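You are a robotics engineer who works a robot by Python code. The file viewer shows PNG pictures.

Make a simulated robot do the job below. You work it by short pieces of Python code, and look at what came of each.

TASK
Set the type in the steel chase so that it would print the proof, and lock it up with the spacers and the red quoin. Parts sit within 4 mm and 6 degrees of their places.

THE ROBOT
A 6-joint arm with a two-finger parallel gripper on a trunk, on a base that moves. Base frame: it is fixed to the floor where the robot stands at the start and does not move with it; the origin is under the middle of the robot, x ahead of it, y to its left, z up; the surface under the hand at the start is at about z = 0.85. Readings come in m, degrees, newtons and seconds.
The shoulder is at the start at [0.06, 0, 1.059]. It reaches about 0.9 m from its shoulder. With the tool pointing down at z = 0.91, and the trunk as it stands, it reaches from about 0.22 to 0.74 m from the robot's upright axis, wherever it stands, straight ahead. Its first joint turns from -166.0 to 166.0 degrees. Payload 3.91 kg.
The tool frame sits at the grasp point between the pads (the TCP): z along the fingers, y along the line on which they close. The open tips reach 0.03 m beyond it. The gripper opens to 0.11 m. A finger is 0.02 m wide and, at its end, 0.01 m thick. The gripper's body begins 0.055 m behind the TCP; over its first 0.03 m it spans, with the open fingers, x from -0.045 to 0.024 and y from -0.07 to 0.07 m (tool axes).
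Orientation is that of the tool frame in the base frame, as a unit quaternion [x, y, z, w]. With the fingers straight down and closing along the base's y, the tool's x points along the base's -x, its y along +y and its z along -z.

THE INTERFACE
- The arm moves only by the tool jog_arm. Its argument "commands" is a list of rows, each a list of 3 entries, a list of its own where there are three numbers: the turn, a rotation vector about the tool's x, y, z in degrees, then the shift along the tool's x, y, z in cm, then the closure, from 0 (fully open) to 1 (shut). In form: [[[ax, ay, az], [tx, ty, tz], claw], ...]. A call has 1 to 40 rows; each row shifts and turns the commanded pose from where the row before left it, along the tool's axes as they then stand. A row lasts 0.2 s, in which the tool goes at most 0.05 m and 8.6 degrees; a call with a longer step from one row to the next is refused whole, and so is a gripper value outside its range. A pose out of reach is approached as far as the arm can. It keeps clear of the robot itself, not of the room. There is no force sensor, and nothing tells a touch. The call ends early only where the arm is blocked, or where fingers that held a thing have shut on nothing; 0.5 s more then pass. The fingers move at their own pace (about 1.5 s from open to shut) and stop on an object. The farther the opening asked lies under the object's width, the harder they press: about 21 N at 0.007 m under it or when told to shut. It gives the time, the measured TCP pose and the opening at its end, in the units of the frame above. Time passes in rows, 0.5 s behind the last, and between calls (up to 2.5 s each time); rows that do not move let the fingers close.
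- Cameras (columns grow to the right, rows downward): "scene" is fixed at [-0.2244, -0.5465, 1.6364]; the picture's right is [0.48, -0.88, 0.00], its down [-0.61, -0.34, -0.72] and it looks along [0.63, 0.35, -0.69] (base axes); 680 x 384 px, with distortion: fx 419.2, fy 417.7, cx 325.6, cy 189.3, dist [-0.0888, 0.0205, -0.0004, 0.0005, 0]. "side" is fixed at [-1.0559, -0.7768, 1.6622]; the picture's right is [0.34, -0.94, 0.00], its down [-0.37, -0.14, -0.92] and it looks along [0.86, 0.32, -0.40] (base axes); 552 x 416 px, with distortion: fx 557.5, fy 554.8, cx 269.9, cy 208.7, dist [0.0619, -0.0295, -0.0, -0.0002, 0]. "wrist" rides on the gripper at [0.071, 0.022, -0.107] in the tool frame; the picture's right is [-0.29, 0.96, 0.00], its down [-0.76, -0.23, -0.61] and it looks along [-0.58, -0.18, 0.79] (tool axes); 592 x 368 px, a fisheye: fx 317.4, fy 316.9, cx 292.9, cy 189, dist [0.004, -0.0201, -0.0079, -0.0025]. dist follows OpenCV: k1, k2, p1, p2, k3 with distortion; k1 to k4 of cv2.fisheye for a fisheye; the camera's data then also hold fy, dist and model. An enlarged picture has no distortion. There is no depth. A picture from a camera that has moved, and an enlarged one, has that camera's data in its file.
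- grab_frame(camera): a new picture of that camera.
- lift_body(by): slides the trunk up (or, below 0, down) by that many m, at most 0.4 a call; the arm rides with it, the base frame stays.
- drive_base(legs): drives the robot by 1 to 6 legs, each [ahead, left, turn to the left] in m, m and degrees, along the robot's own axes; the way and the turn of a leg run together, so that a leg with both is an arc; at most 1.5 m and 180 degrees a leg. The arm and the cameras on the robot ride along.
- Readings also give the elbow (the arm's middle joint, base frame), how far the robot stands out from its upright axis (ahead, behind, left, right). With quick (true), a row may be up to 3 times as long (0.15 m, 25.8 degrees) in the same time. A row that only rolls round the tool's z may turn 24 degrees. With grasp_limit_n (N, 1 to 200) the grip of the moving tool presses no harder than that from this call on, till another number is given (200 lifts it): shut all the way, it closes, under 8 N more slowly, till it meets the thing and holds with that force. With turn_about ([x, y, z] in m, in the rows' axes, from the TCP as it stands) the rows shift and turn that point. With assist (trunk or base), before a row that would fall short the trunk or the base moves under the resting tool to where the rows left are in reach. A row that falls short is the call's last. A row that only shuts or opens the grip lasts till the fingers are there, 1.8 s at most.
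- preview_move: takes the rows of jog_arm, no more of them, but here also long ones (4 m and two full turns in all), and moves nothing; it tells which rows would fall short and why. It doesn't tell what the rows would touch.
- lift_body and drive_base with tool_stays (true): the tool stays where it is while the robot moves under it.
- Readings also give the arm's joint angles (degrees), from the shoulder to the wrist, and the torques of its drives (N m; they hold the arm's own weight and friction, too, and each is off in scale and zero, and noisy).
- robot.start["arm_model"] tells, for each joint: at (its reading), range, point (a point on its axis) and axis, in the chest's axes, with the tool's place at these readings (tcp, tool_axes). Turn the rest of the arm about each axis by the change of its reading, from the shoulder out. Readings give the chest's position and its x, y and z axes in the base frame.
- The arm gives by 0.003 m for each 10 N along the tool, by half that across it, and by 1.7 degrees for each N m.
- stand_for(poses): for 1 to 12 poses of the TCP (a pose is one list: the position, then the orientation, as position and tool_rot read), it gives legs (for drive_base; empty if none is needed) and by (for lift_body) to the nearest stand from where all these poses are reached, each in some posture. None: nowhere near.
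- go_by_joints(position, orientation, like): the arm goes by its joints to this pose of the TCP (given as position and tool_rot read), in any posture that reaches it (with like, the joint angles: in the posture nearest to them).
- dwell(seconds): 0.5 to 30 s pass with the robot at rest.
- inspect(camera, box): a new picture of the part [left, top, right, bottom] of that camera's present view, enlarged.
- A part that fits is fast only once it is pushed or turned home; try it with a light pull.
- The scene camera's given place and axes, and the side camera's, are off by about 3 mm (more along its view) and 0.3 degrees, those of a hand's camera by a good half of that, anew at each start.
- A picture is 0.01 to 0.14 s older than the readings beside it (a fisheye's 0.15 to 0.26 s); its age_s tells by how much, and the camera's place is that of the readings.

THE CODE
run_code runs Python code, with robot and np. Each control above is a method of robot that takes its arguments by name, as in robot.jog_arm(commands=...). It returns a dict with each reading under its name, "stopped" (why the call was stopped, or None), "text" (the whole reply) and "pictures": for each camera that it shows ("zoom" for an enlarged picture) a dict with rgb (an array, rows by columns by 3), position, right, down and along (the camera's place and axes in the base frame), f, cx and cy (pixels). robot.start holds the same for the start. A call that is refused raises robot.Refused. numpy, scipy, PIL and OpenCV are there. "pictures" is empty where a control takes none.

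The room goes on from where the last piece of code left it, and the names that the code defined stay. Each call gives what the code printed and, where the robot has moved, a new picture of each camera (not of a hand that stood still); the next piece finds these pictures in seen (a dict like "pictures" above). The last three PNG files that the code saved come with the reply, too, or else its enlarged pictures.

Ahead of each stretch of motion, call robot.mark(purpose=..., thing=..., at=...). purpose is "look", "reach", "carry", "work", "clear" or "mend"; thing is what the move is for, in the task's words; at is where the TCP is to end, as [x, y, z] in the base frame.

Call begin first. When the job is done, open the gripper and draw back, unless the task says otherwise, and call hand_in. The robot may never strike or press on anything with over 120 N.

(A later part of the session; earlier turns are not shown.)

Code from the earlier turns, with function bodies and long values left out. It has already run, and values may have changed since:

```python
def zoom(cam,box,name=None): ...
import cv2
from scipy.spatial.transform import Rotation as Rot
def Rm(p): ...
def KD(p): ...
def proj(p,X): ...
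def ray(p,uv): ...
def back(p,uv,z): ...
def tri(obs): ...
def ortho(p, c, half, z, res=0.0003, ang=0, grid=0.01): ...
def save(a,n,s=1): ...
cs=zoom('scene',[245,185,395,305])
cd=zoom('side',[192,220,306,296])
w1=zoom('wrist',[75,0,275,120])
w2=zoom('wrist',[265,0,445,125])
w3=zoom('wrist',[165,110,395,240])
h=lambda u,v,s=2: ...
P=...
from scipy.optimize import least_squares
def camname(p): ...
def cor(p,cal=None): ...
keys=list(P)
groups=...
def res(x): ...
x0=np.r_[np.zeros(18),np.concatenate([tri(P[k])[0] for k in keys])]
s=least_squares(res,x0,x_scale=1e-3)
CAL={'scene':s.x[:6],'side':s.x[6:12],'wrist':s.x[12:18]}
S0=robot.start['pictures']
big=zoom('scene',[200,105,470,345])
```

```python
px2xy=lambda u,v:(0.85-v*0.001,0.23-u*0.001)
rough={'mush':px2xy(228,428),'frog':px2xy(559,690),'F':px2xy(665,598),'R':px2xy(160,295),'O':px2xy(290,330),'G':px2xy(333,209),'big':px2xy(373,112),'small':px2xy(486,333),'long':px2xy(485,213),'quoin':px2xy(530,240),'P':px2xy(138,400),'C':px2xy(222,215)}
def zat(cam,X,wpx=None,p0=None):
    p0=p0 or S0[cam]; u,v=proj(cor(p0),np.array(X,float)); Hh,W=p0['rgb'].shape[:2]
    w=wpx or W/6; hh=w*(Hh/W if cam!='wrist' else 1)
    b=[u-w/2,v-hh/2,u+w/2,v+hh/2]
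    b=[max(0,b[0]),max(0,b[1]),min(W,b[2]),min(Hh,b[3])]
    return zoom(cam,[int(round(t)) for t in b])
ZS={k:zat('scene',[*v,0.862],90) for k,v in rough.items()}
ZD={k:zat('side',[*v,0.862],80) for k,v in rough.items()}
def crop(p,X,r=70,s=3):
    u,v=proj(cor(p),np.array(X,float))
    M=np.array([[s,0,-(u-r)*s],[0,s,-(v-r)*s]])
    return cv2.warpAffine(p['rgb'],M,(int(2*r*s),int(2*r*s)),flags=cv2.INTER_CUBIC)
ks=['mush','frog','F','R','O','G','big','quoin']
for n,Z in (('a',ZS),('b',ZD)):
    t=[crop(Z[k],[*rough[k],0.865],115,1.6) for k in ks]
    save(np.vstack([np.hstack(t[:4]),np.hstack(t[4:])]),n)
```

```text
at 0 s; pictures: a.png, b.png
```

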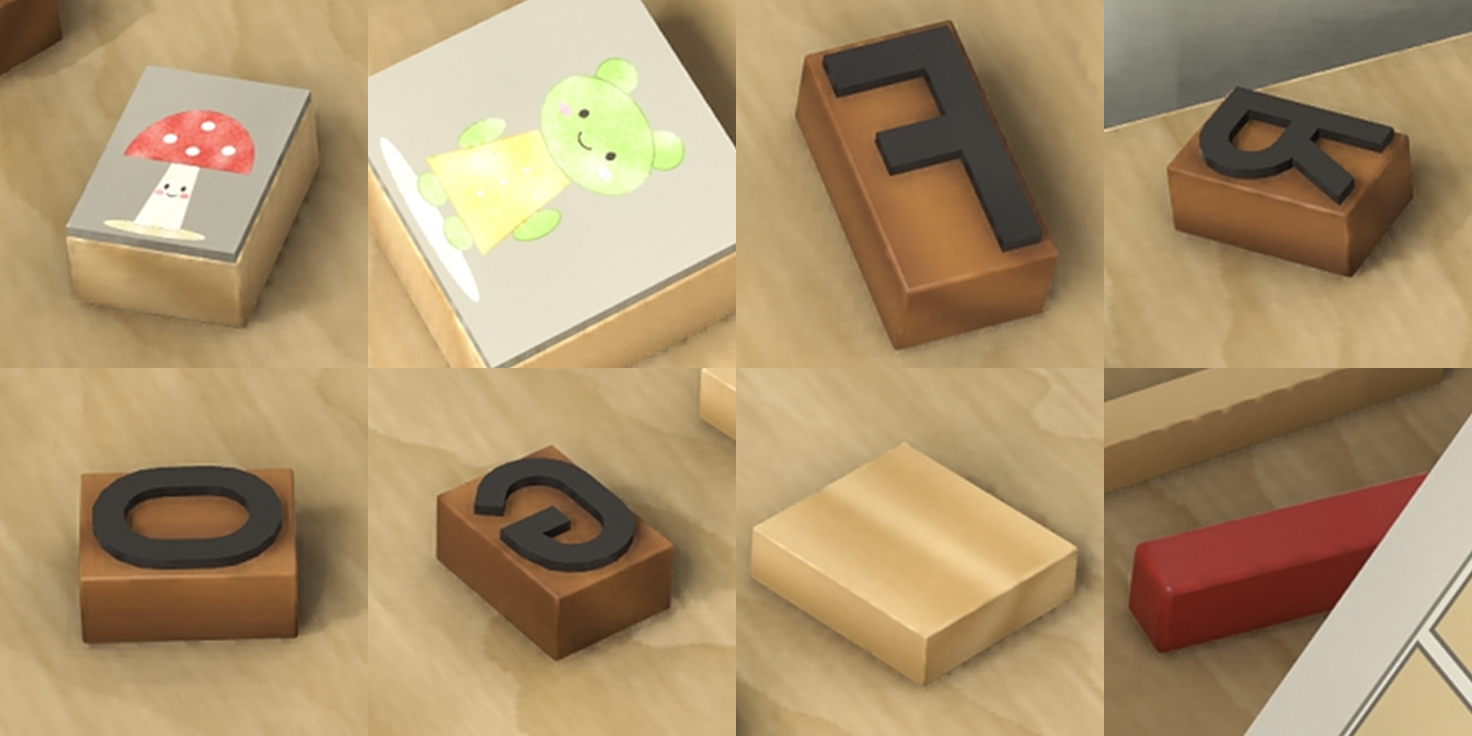

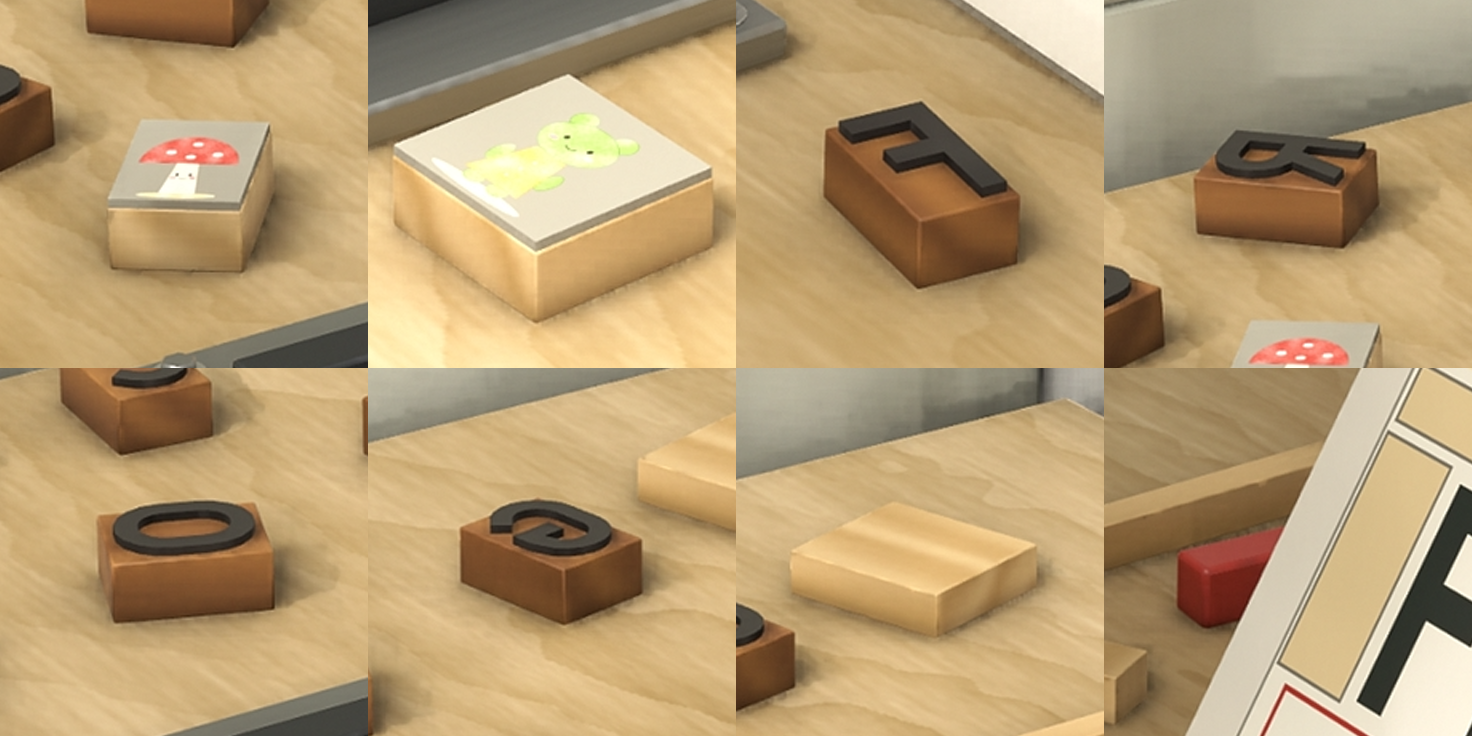

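```python
def mos(Z,k,U,V):
    i=ks.index(k); u0,v0=proj(cor(Z[k]),np.array([*rough[k],0.865]))
    return ((U-368*(i%4))/1.6+u0-115,(V-368*(i//4))/1.6+v0-115)
def box_from(pts,z0,Hh):  # HL,HR,FR,FL top corners
    pts=np.array(pts)[:,:2]; c=pts.mean(0); d=(pts[0]+pts[1]-pts[2]-pts[3])/2; l=(pts[0]+pts[3]-pts[1]-pts[2])/2
    dd=d+np.array([l[1],-l[0]])
    return np.array([*c,np.degrees(np.arctan2(dd[1],dd[0])),np.linalg.norm(d),np.linalg.norm(l),z0,Hh])
zt=0.849
B={}
def ini(k,Z,pts,Hh): B[k]=box_from(back(cor(Z[k]),[mos(Z,k,*q) for q in pts],zt+Hh),zt,Hh)
ini('mush',ZS,[(148,66),(311,90),(237,256),(66,230)],.0233)
ini('frog',ZD,[(569,74),(712,168),(538,244),(394,145)],.0233)
ini('F',ZS,[(805,55),(951,20),(1056,252),(905,291)],.021)
ini('R',ZS,[(1168,168),(1238,94),(1409,135),(1348,213)],.021)
ini('O',ZS,[(80,578),(82,474),(293,468),(297,574)],.021)
ini('G',ZS,[(437,494),(552,445),(674,547),(557,598)],.021)
ini('big',ZS,[(905,442),(1078,548),(927,637),(752,528)],.016)
B['small']=box_from([[0.5142,-0.2278],[0.5356,-0.2312],[0.528,-0.2803],[0.507,-0.2767]],zt,.016)
B['long']=box_from(back(cor(w3),[h(388,499),h(303,828),h(267,822),h(346,490)],zt+.016),zt,.016)
def corners(b):
    a=np.radians(b[2]); u=np.array([np.cos(a),np.sin(a),0]); v=np.array([-np.sin(a),np.cos(a),0]); c=np.array([b[0],b[1],b[5]])
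    bot=np.array([c+s*u*b[3]/2+t*v*b[4]/2 for s,t in ((1,1),(1,-1),(-1,-1),(-1,1))])
    return np.vstack([bot+[0,0,b[6]],bot]),[u,-v,-u,v]
def vis_edges(b,pos,toponly=False):
    C,N=corners(b); E=[(i,(i+1)%4) for i in range(4)]
    if toponly: return E
    vs=[(pos-C[i])@N[i]/np.linalg.norm(pos-C[i])>0.15 for i in range(4)]
    for i in range(4):
        if vs[i]: E.append((4+i,4+(i+1)%4))
        if vs[i] or vs[i-1]: E.append((i,i+4))
    return E
from scipy.ndimage import map_coordinates, gaussian_filter
def edge_pts(p,A,Bp,rad,n=14,lo=.12,hi=.88):
    if '_g' not in p: p['_g']=gaussian_filter(p['rgb'].astype(float),(0.7,0.7,0))
    q=cor(p); out=[]; Hh,W=p['rgb'].shape[:2]
    for t in np.linspace(lo,hi,n):
        X=A+(Bp-A)*t; uv=proj(q,X); d=proj(q,X+(Bp-A)*.01)-uv; d/=np.linalg.norm(d); nn=np.array([-d[1],d[0]])
        if not(rad+2<uv[0]<W-rad-3 and rad+2<uv[1]<Hh-rad-3): continue
        s=np.arange(-rad-.5,rad+.51,.25); pr=0
        for o in (-1.5,0,1.5):
            pp=uv+o*d+s[:,None]*nn
            pr=pr+np.stack([map_coordinates(p['_g'][...,c],[pp[:,1],pp[:,0]],order=1) for c in range(3)],1)/3
        g=np.linalg.norm(pr[4:]-pr[:-4],axis=1); ss=s[2:-2]; i=np.argmax(g*np.exp(-.5*(ss/(rad*1.2))**2))
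        if 0<i<len(g)-1 and g[i]>3:
            a,b_=max(0,i-3),min(len(g),i+4); w=np.maximum(g[a:b_]-.6*g[i],0)
            out.append((t,uv+nn*(w@ss[a:b_]/w.sum()),nn,g[i]))
    return out
def fitbox(b,pics,free=(0,1,2,3,4,6),rads=(5,3,2),toponly=False,edges=None):
    b=np.array(b,float); free=list(free)
    for rad in rads:
        C,_=corners(b); M=[]
        for p in pics:
            q=cor(p)
            for i,j in (edges or vis_edges(b,q['position'],toponly)):
                e=edge_pts(p,C[i],C[j],rad,14 if abs(i-j)!=4 else 6)
                if e: M.append((q,i,j,np.array([x[0] for x in e]),np.array([x[1] for x in e]),np.array([x[2] for x in e])))
        def r(x):
            bb=b.copy(); bb[free]=x; C,_=corners(bb)
            return np.concatenate([((proj(q,C[i]+(C[j]-C[i])*t[:,None])-uv)*nn).sum(1) for q,i,j,t,uv,nn in M])
        s=least_squares(r,b[free],loss='cauchy',f_scale=.7,x_scale=np.array([1e-3,1e-3,1,1e-3,1e-3,1e-3,1e-3])[free]); b[free]=s.x
    return b,np.median(abs(s.fun))
def fmt(b): return 'xy %.4f %.4f ang %.1f L %.1f W %.1f z0 %.4f H %.1f'%(b[0],b[1],b[2],b[3]*1e3,b[4]*1e3,b[5],b[6]*1e3)
for k in B:
    print(k,fmt(B[k]))
    for nm,pp in (('  scene',[ZS[k]]),('  side',[ZD[k]]),('  both',[ZS[k],ZD[k]])):
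        b,e=fitbox(B[k],pp); print(nm,fmt(b),round(e,2))
    B[k]=b
q=back(cor(ZS['quoin']),[mos(ZS,'quoin',1161,654),mos(ZS,'quoin',1129,607),mos(ZS,'quoin',1338,607)],zt); print(q,np.linalg.norm(q[0]-q[1]))
```

```text
mush xy 0.4235 0.0003 ang 17.0 L 56.0 W 39.3 z0 0.8490 H 23.3
  scene xy 0.4242 0.0012 ang 16.3 L 55.4 W 39.4 z0 0.8490 H 22.9 0.21
  side xy 0.4253 0.0014 ang 16.2 L 54.8 W 39.3 z0 0.8490 H 22.8 0.22
  both xy 0.4241 0.0010 ang 16.4 L 55.3 W 39.3 z0 0.8490 H 23.2 0.2
frog xy 0.1609 -0.3290 ang -31.8 L 55.1 W 57.8 z0 0.8490 H 23.3
  scene xy 0.1605 -0.3292 ang -31.8 L 55.2 W 57.2 z0 0.8490 H 24.6 0.11
  side xy 0.1613 -0.3285 ang -31.6 L 55.2 W 57.5 z0 0.8490 H 23.3 0.19
  both xy 0.1610 -0.3288 ang -31.7 L 55.3 W 57.3 z0 0.8490 H 23.6 0.34
F xy 0.2556 -0.4345 ang 44.4 L 49.2 W 28.5 z0 0.8490 H 21.0
  scene xy 0.2563 -0.4345 ang 44.6 L 50.0 W 28.7 z0 0.8490 H 19.6 0.13
  side xy 0.2576 -0.4333 ang 44.5 L 52.5 W 29.5 z0 0.8490 H 19.5 0.08
  both xy 0.2563 -0.4344 ang 44.6 L 49.9 W 28.8 z0 0.8490 H 19.6 0.3
R xy 0.5609 0.0727 ang 97.1 L 48.4 W 33.5 z0 0.8490 H 21.0
  scene xy 0.5631 0.0748 ang 96.7 L 49.8 W 36.7 z0 0.8490 H 19.2 0.15
  side xy 0.5622 0.0735 ang 97.3 L 47.7 W 35.2 z0 0.8490 H 21.8 0.18
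  both xy 0.5630 0.0747 ang 96.9 L 49.8 W 36.7 z0 0.8490 H 19.3 0.18
O xy 0.5244 -0.0586 ang 121.4 L 49.7 W 37.3 z0 0.8490 H 21.0
  scene xy 0.5263 -0.0571 ang 121.3 L 50.1 W 39.6 z0 0.8490 H 19.4 0.12
  side xy 0.5254 -0.0569 ang 122.3 L 50.1 W 38.8 z0 0.8490 H 21.3 0.23
  both xy 0.5254 -0.0576 ang 121.2 L 49.9 W 37.5 z0 0.8490 H 21.2 0.33
G xy 0.6468 -0.1006 ang 64.1 L 49.9 W 35.1 z0 0.8490 H 21.0
  scene xy 0.6483 -0.0996 ang 65.2 L 50.0 W 36.0 z0 0.8490 H 19.4 0.22
  side xy 0.6470 -0.1002 ang 66.2 L 48.9 W 35.4 z0 0.8490 H 21.8 0.26
  both xy 0.6482 -0.0996 ang 65.3 L 50.0 W 35.9 z0 0.8490 H 19.4 0.41
big xy 0.7429 -0.1393 ang -18.7 L 55.6 W 61.6 z0 0.8490 H 16.0
  scene xy 0.7439 -0.1388 ang -18.4 L 55.9 W 61.8 z0 0.8490 H 15.1 0.15
  side xy 0.7438 -0.1386 ang -18.1 L 55.8 W 62.2 z0 0.8490 H 14.8 0.21
  both xy 0.7440 -0.1387 ang -18.3 L 55.9 W 62.0 z0 0.8490 H 14.9 0.22
small xy 0.5212 -0.2540 ang 81.2 L 49.6 W 21.5 z0 0.8490 H 16.0
  scene xy 0.5216 -0.2538 ang 81.6 L 49.9 W 21.4 z0 0.8490 H 15.7 0.19
  side xy 0.5218 -0.2533 ang 81.4 L 49.8 W 21.8 z0 0.8490 H 15.2 0.13
  both xy 0.5217 -0.2537 ang 81.6 L 49.9 W 21.5 z0 0.8490 H 15.5 0.2
long xy 0.6411 -0.2526 ang 55.1 L 14.1 W 159.2 z0 0.8490 H 16.0
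  scene xy 0.6417 -0.2523 ang 55.0 L 13.8 W 160.3 z0 0.8490 H 15.1 0.19
  side xy 0.6413 -0.2519 ang 54.8 L 14.2 W 159.1 z0 0.8490 H 15.0 0.28
  both xy 0.6418 -0.2522 ang 55.0 L 13.9 W 160.3 z0 0.8490 H 15.0 0.23
[[ 0.58079271 -0.28278481  0.849     ]
 [ 0.59171949 -0.27008795  0.849     ]
 [ 0.61531684 -0.31222917  0.849     ]] 0.01675125327746998
at 0 s; pictures: none, as the robot has not moved
```

```python
R0=Rot.from_quat([0,1,0,0])
def TR(yaw,lean=0): return Rot.from_euler('z',yaw,degrees=True)*R0*Rot.from_euler('y',-lean,degrees=True)
print(TR(0,5).as_matrix()[:,2])
cmdP=np.array(robot.start['position'],float); cmdR=R0
def row(P0,Ra,P1,Rb,claw): return [list(np.degrees((Ra.inv()*Rb).as_rotvec())),list(Ra.inv().apply(np.array(P1)-P0)*100),claw]
for lean in (0,3,5,8):
    Rb=TR(-18.3,lean); tip=np.array([0.744,-0.1387,0.859]); T=tip-Rb.apply([0,0,.03])
    r=robot.preview_move(commands=[row(cmdP,cmdR,T+[0,0,.06],Rb,0),row(T+[0,0,.06],Rb,T,Rb,0)]); print(lean,r['text'])
print(robot.stand_for(poses=[[0.744,-0.1387,0.889,*TR(-18.3).as_quat()],[0.744,-0.1387,0.95,*TR(-18.3).as_quat()],[0.643,-0.325,0.889,*TR(-40).as_quat()],[0.161,-0.329,0.889,*TR(-121).as_quat()],[0.27,-0.167,0.9,*TR(-126).as_quat()]])['text'])
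g1=zoom('scene',[215,20,330,108]); g2=zoom('side',[170,85,255,152])
save(g1['rgb'],'g1',2); save(g2['rgb'],'g2',2)
g3=zoom('side',[90,220,330,416]); save(g3['rgb'],'g3',2)
```

```text
[ 0.08715574  0.         -0.9961947 ]
0 would fall short: row 1 (row 1: joint 3 at its end (1 is at the shoulder); short by 0.005 m and 0.0 degrees; another posture of the arm reaches the last pose; with assist the robot looks for a place from which the rows are in reach)
3 every row is in reach
5 every row is in reach
8 every row is in reach
legs: [[0.15, 0.0, 0.0]]
by: -0.1
at 0 s; pictures: scene, wrist, side, g1.png, g2.png, g3.png
```

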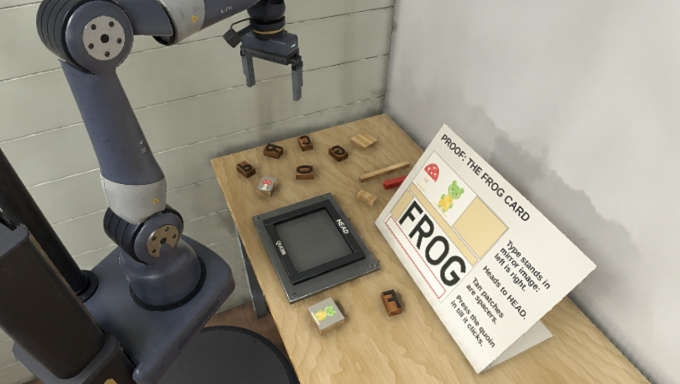

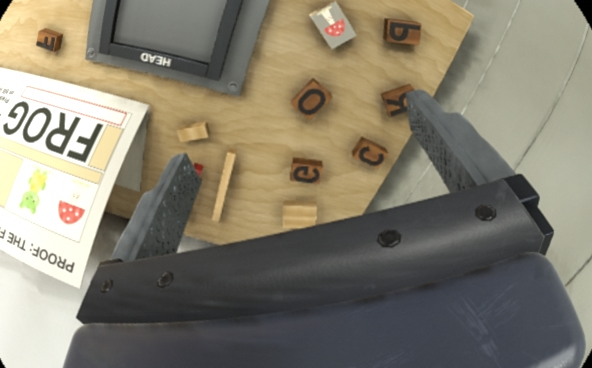

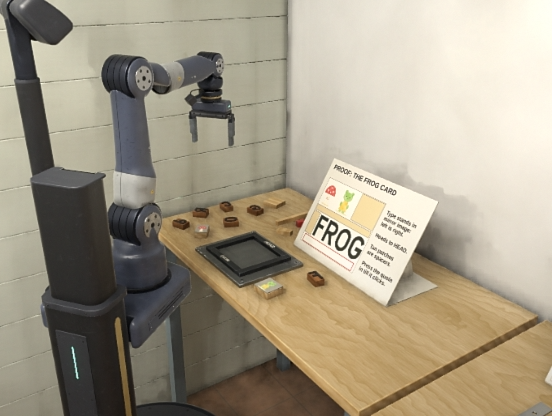

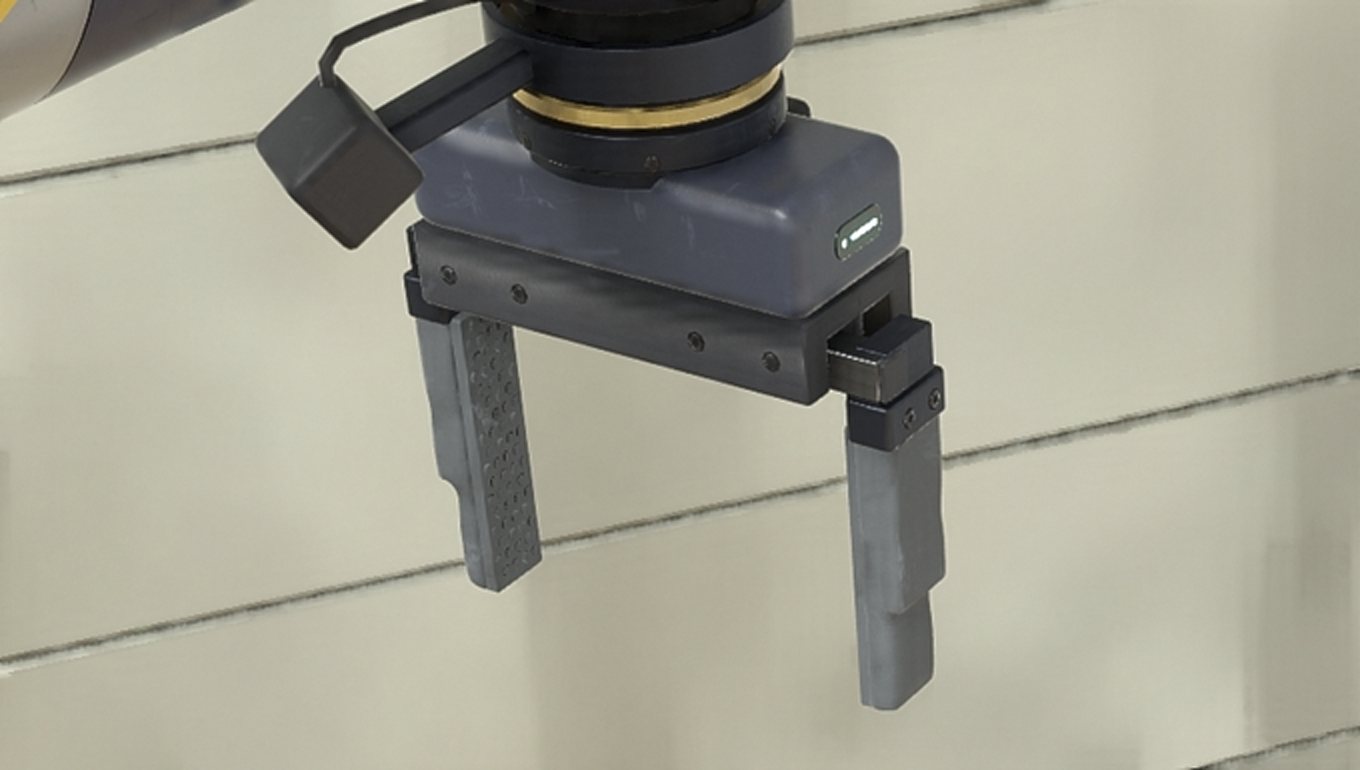

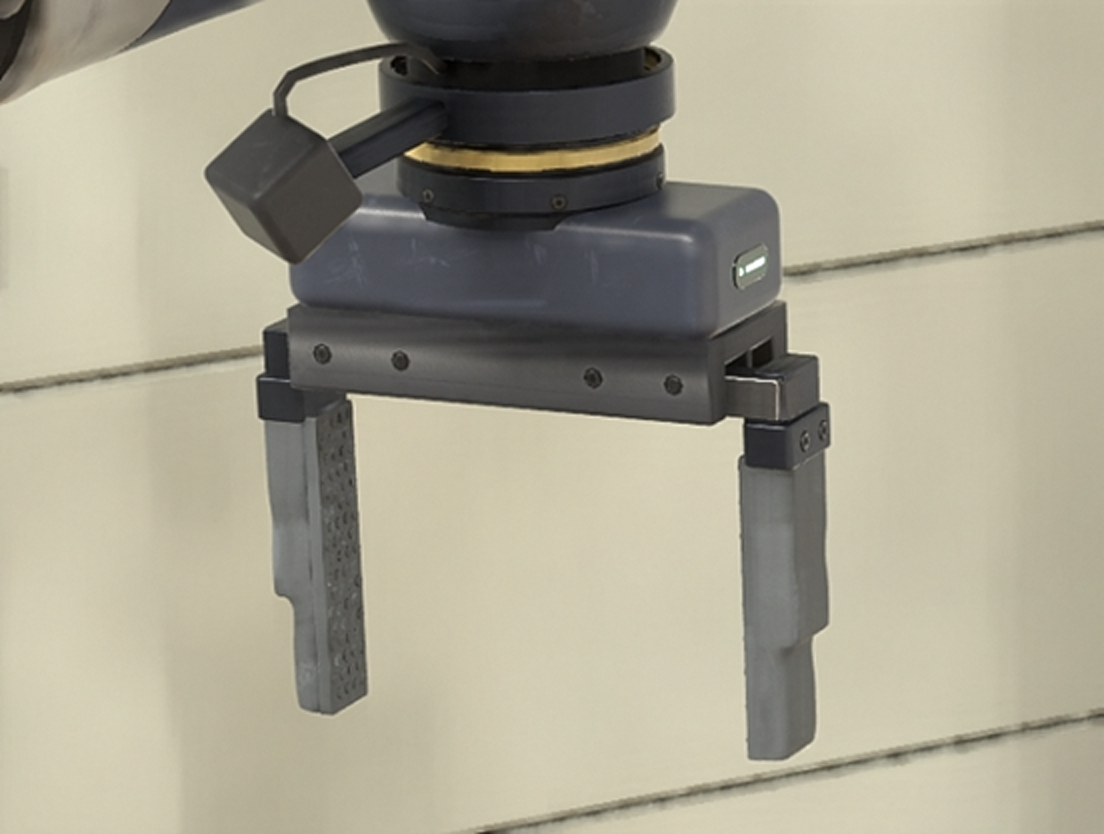

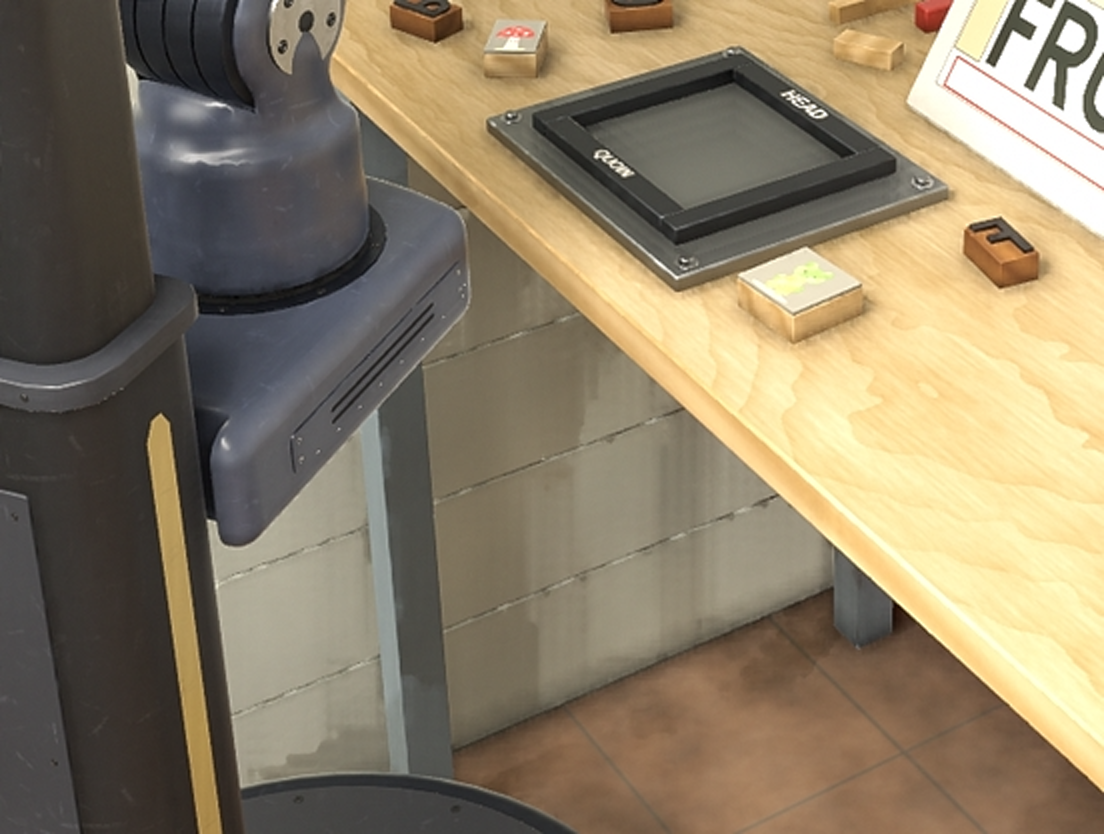

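```python
T0=np.array(robot.start['position']); print(T0,robot.start['tool_rot'])
def tips(T,R,w): return T+R.apply([[x,y,.03] for y in (w/2,-w/2) for x in (.01,-.01)])
for n,p in (('w2',w2),('w3',w3),('g1',g1),('g2',g2)):
    print(n,((proj(cor(p),tips(T0,R0,.11))+.5)*2-.5).round(0).tolist(),((proj(p,tips(T0,R0,.11))+.5)*2-.5).round(0).tolist())
CH=box_from([[0.4246,-0.1804],[0.3299,-0.3098],[0.217,-0.227],[0.3115,-0.0972]],0.8615,.012); print(fmt(CH))
def draw(p,bs,s=2,col=(0,255,0),img=None):
    im=cv2.resize(p['rgb'],None,fx=s,fy=s,interpolation=cv2.INTER_CUBIC) if img is None else img
    q=cor(p)
    for b in bs:
        C,_=corners(b)
        for i,j in [(i,(i+1)%4) for i in range(4)]+[(4+i,4+(i+1)%4) for i in range(4)]+[(i,i+4) for i in range(4)]:
            n=max(3,int(np.linalg.norm(C[i]-C[j])/0.003))
            for uv in proj(q,C[i]+(C[j]-C[i])*np.linspace(0,1,n)[:,None]):
                uv=(uv+.5)*s-.5
                if abs(uv).max()<5000: cv2.circle(im,(int(round(uv[0]*8)),int(round(uv[1]*8))),7,col,-1,cv2.LINE_AA,3)
    return im
c1=zat('scene',[0.425,-0.18,.865],90); c2=zat('side',[0.425,-0.18,.865],80); c3=zat('side',[0.2,-0.23,.865],80)
save(draw(c1,[CH]),'a'); save(draw(c2,[CH]),'b'); save(draw(c3,[CH]),'c')
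```

```text
[ 0.4235 -0.0563  1.2   ] [0.0, 1.0, 0.0, 0.0]
w2 [[774.0, 865.0], [792.0, 1077.0], [-426.0, 1201.0], [-327.0, 1366.0]] [[755.0, 869.0], [774.0, 1078.0], [-429.0, 1202.0], [-330.0, 1365.0]]
w3 [[1218.0, 183.0], [1234.0, 377.0], [123.0, 489.0], [213.0, 640.0]] [[1200.0, 186.0], [1218.0, 377.0], [121.0, 490.0], [210.0, 639.0]]
g1 [[512.0, 594.0], [557.0, 560.0], [869.0, 704.0], [912.0, 667.0]] [[489.0, 559.0], [534.0, 526.0], [847.0, 668.0], [889.0, 631.0]]
g2 [[346.0, 711.0], [382.0, 689.0], [755.0, 755.0], [788.0, 732.0]] [[360.0, 721.0], [396.0, 699.0], [769.0, 766.0], [802.0, 743.0]]
xy 0.3207 -0.2036 ang -36.2 L 140.2 W 160.5 z0 0.8615 H 12.0
at 0 s; pictures: a.png, b.png, c.png
```

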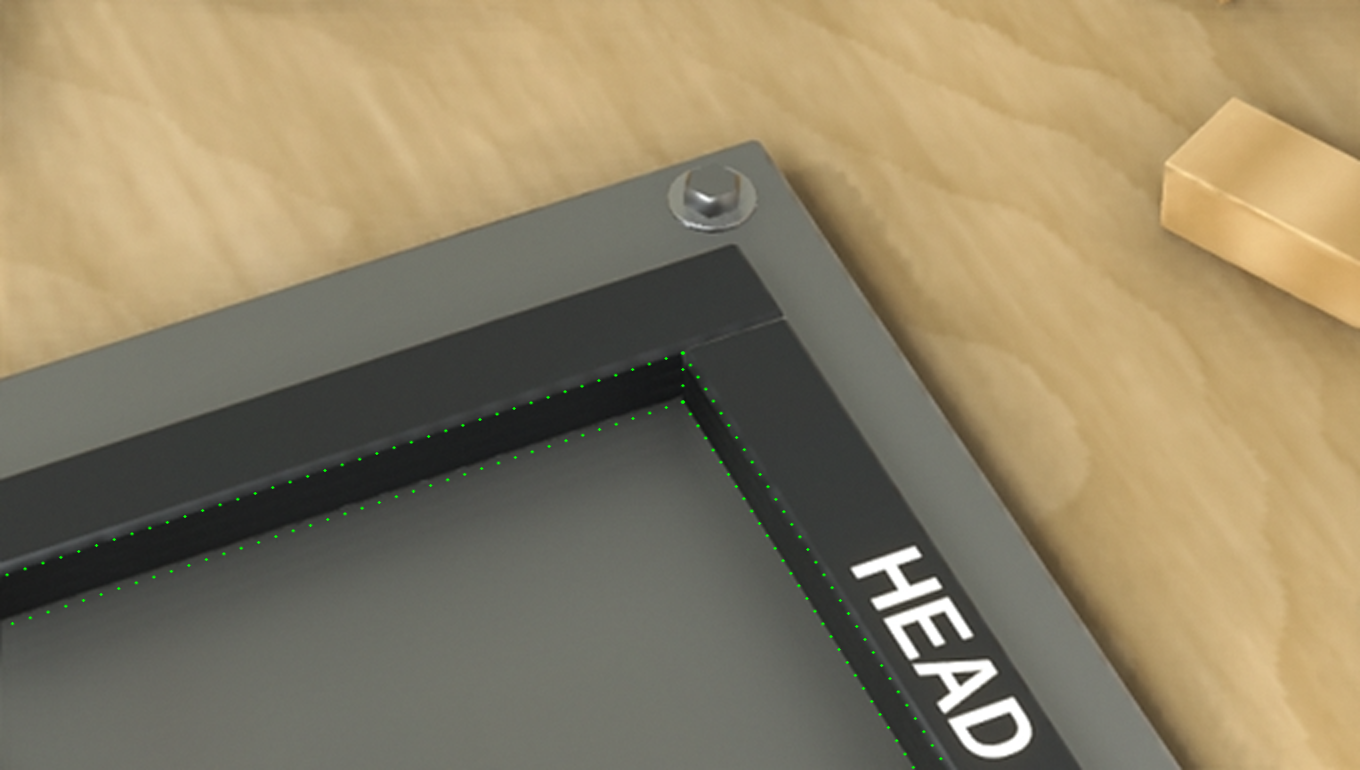

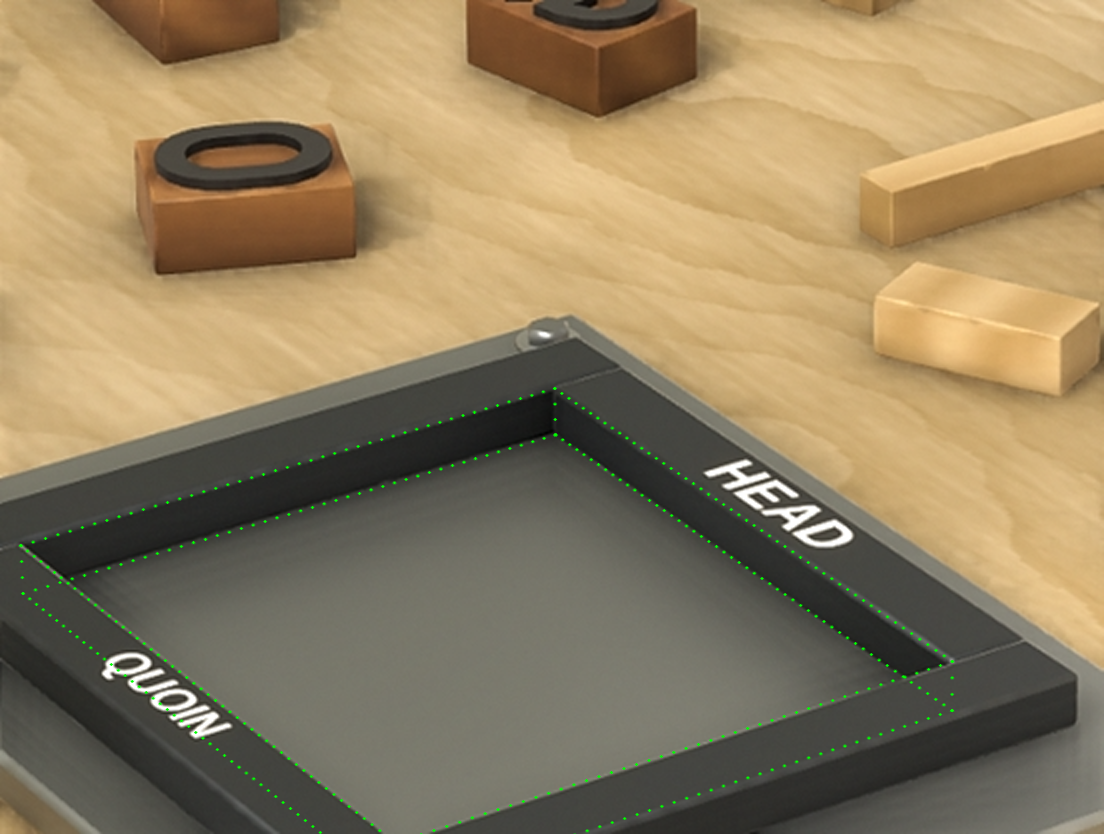

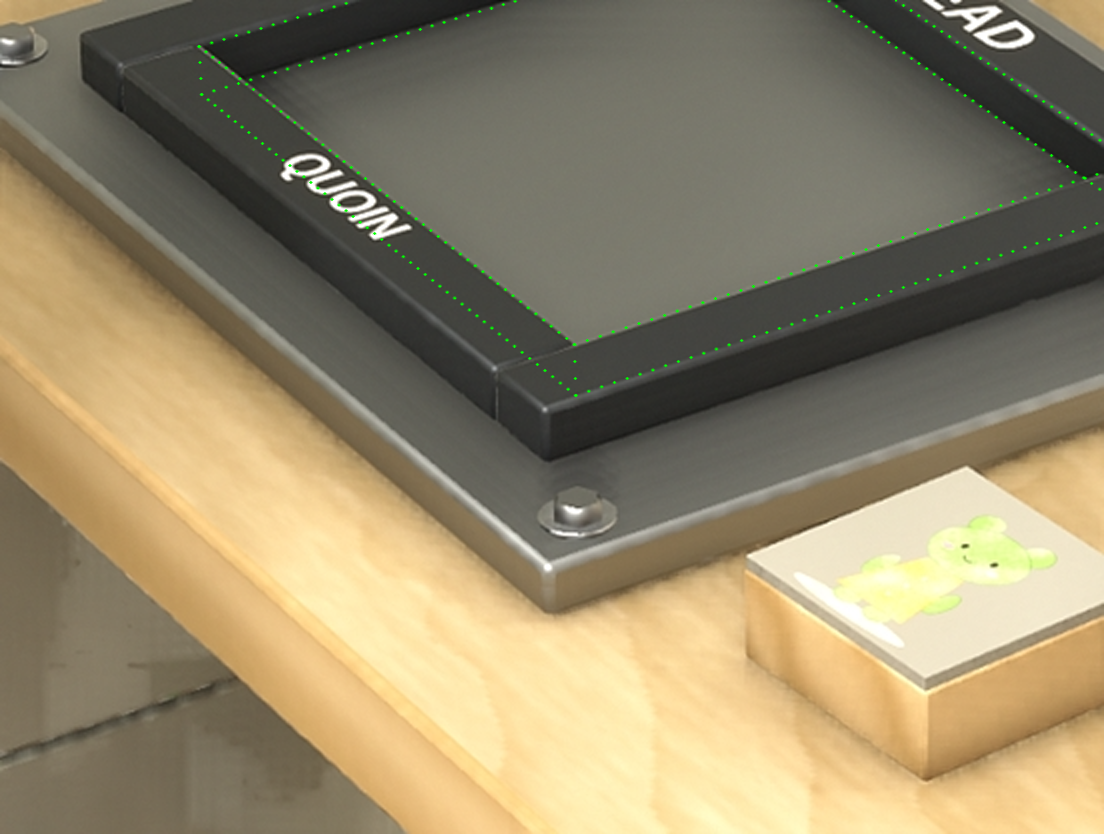

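```python
from scipy.spatial.transform import Slerp
cmdC=0.0; LOG=[]
def clawof(w): return float(np.clip(1-w/0.11,0,1))
def plan(way,R1=None,c1=None,rad=0.035,vmax=0.045,acc=0.016,z_free=0.02):
    R1=cmdR if R1 is None else R1; c1=cmdC if c1 is None else c1
    W=[cmdP.copy()]
    for w in way:
        if np.linalg.norm(np.array(w)-W[-1])>1e-5: W.append(np.array(w,float))
    pts=[W[0]]
    for i in range(1,len(W)-1):
        a,b=W[i-1]-W[i],W[i+1]-W[i]; la,lb=np.linalg.norm(a),np.linalg.norm(b)
        A=W[i]+a/la*min(rad*(1 if abs(a[2])>.7*la else 2),la*.5); Bq=W[i]+b/lb*min(rad*(1 if abs(b[2])>.7*lb else 2),lb*.5)
        pts+=[(1-t)**2*A+2*t*(1-t)*W[i]+t*t*Bq for t in np.linspace(0,1,20)]
    pts.append(W[-1]); pts=np.array(pts); s=np.r_[0,np.cumsum(np.linalg.norm(np.diff(pts,axis=0),axis=1))]; Ls=s[-1]
    S=np.linspace(0,Ls,600); X=np.stack([np.interp(S,s,pts[:,i]) for i in range(3)],1)
    s0=min(z_free,Ls*.3) if len(W)>2 else 0
    f=np.clip((S-s0)/(Ls-s0),0,1); ang=np.degrees((cmdR.inv()*R1).magnitude())
    cost=np.r_[0,np.cumsum(np.maximum(np.diff(S),np.diff(f)*ang/8.2*vmax))]; tot=cost[-1]
    n=1
    while True:
        v=np.minimum(vmax,acc*np.minimum(np.arange(n)+.7,n-np.arange(n)-.5))
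        if v.sum()>=tot: break
        n+=1
    cc=np.cumsum(v)*tot/v.sum(); sl=Slerp([0,1],Rot.concatenate([cmdR,R1])); out=[]
    for c in cc:
        ff=float(np.clip(np.interp(c,cost,f),0,1)); out.append((np.array([np.interp(c,cost,X[:,i]) for i in range(3)]),sl(ff),cmdC+(c1-cmdC)*min(1,ff*1.5)))
    return out
def torows(poses):
    P_,R_=cmdP,cmdR; rows=[]
    for p,R,c in poses: rows.append(row(P_,R_,p,R,float(c))); P_,R_=p,R
    return [[[float(t) for t in a],[float(t) for t in b],c] for a,b,c in rows]
def run(poses,**kw):
    global cmdP,cmdR,cmdC,last
    rows=torows(poses); pv=robot.preview_move(commands=rows)['text']
    if 'every row is in reach' not in pv: raise Exception(pv)
    last=r=robot.jog_arm(commands=rows,**kw)
    cmdP,cmdR,cmdC=poses[-1]; cmdP=np.array(cmdP)
    e=np.array(r['position'])-cmdP; er=np.degrees((Rot.from_quat(r['tool_rot'])*cmdR.inv()).as_rotvec())
    print('rows',len(rows),'stopped',r['stopped'],'pos',r['position'],'err mm',(e*1e3).round(1),'deg',er.round(2),'w',r['gripper_width'],'\n  q',r['joint angles'],'tq',r['joint torques'],'chest',r['chest position'])
    LOG.append((cmdP.copy(),cmdR,{k:v for k,v in r.items() if k!='pictures'}))
    if r['stopped']: print(r['text']); raise Exception('stopped')
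    return r
def tcp(tip,R): return np.array(tip,float)-R.apply([0,0,.03])
w0={k:zat('wrist',[*B[k][:2],.86],90) for k in ('mush','O','G','small','F','big')}
Rb=TR(-18.3,6); T=tcp([0.744,-0.1387,0.905],Rb)
robot.mark(purpose='reach',thing='big spacer',at=list(tcp([0.744,-0.1387,0.859],Rb)))
r=run(plan([T+[-.03,0.005,.07],T],Rb,clawof(0.080)))
print(r['text'])
```

```text
rows 13 stopped None pos [0.7427, -0.1381, 0.9348] err mm [ 1.7 -0.4 -0. ] deg [-0.12 -0.25  0.09] w 0.0809 
  q [11.2, 72.9, 0.0, 21.2, -0.8, 79.6, 7.1] tq [-0.53, -24.02, 0.43, -7.69, -0.09, -0.13, 0.14] chest [0.0019, -0.0008, 1.0593]
clock: 3.8
position: [0.7427, -0.1381, 0.9348]
tool_rot: [0.158, 0.986, -0.009, 0.054]
gripper_width: 0.0809
joint angles: [11.2, 72.9, 0.0, 21.2, -0.8, 79.6, 7.1]
joint torques: [-0.53, -24.02, 0.43, -7.69, -0.09, -0.13, 0.14]
elbow: [0.3925, -0.0663, 1.1959]
joints allow a turn about the tool's z of: [160.0, -180.0]
trunk travel left (down, up): [-0.499, 0.091]
robot x, y, heading: [-0.0026, 0.002, -0.2]
stands out: [0.783, 0.296, 0.296, 0.296]
chest position: [0.0019, -0.0008, 1.0593]
chest axes: [[1.0, 0.0, -0.0014], [0.0, 1.0, -0.0001], [0.0014, 0.0001, 1.0]]
at 4 s; pictures: scene, wrist, side, 053_zoom.png, 054_zoom.png, 055_zoom.png
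```

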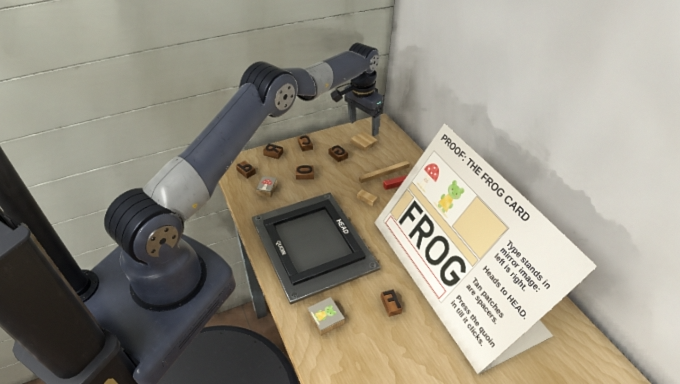

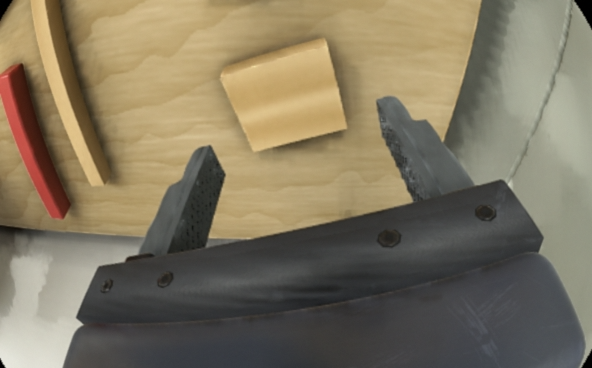

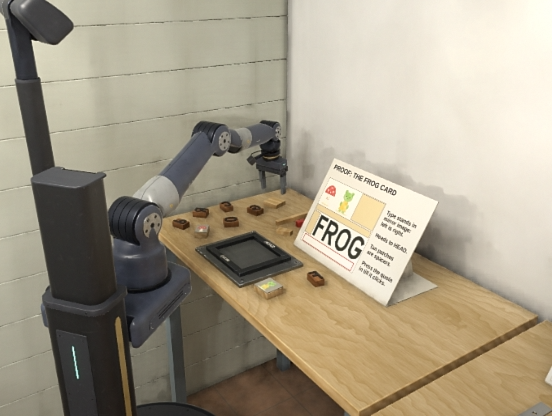

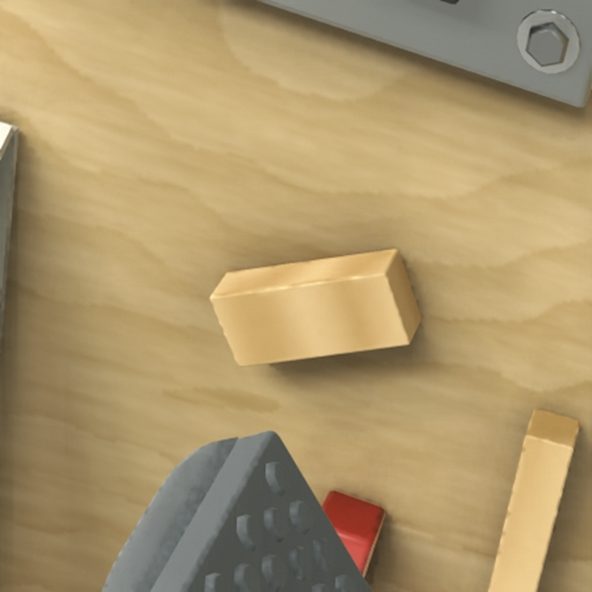

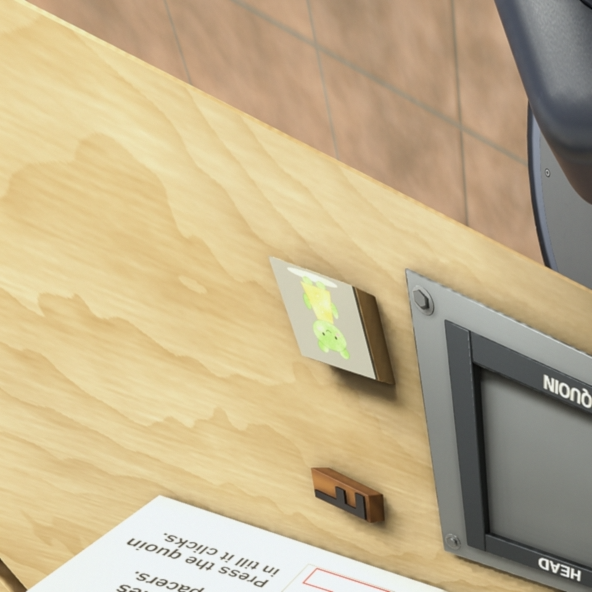

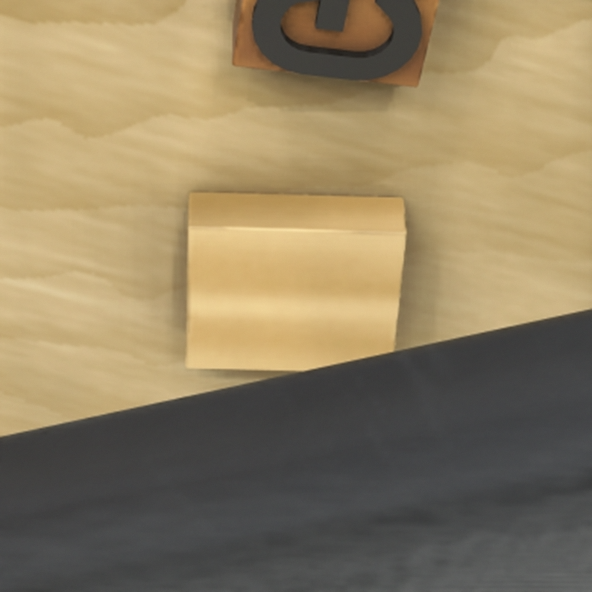

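```python
a1=zoom('wrist',[190,20,410,190]); a2=zoom('wrist',[0,50,110,230]); a3=zat('scene',[0.744,-0.139,.89],100); a4=zat('side',[0.744,-0.139,.89],80)
A0=seen['wrist']; T1=np.array(last['position'])
save(draw(a1,[B['big']]),'a'); save(a2['rgb'],'b',2); save(draw(a3,[B['big']]),'c')
print({a:b for a,b in a1.items() if a!='rgb'})
```

```text
{'position': array([ 0.6692, -0.0906,  1.0334]), 'right': array([0.5738, 0.8184, 0.0296]), 'down': array([ 0.5835, -0.4339,  0.6865]), 'along': array([ 0.5747, -0.3767, -0.7265]), 'f': 733.3, 'cx': 274.7, 'cy': 524.0, 'age_s': 0.212}
at 4 s; pictures: a.png, b.png, c.png
```

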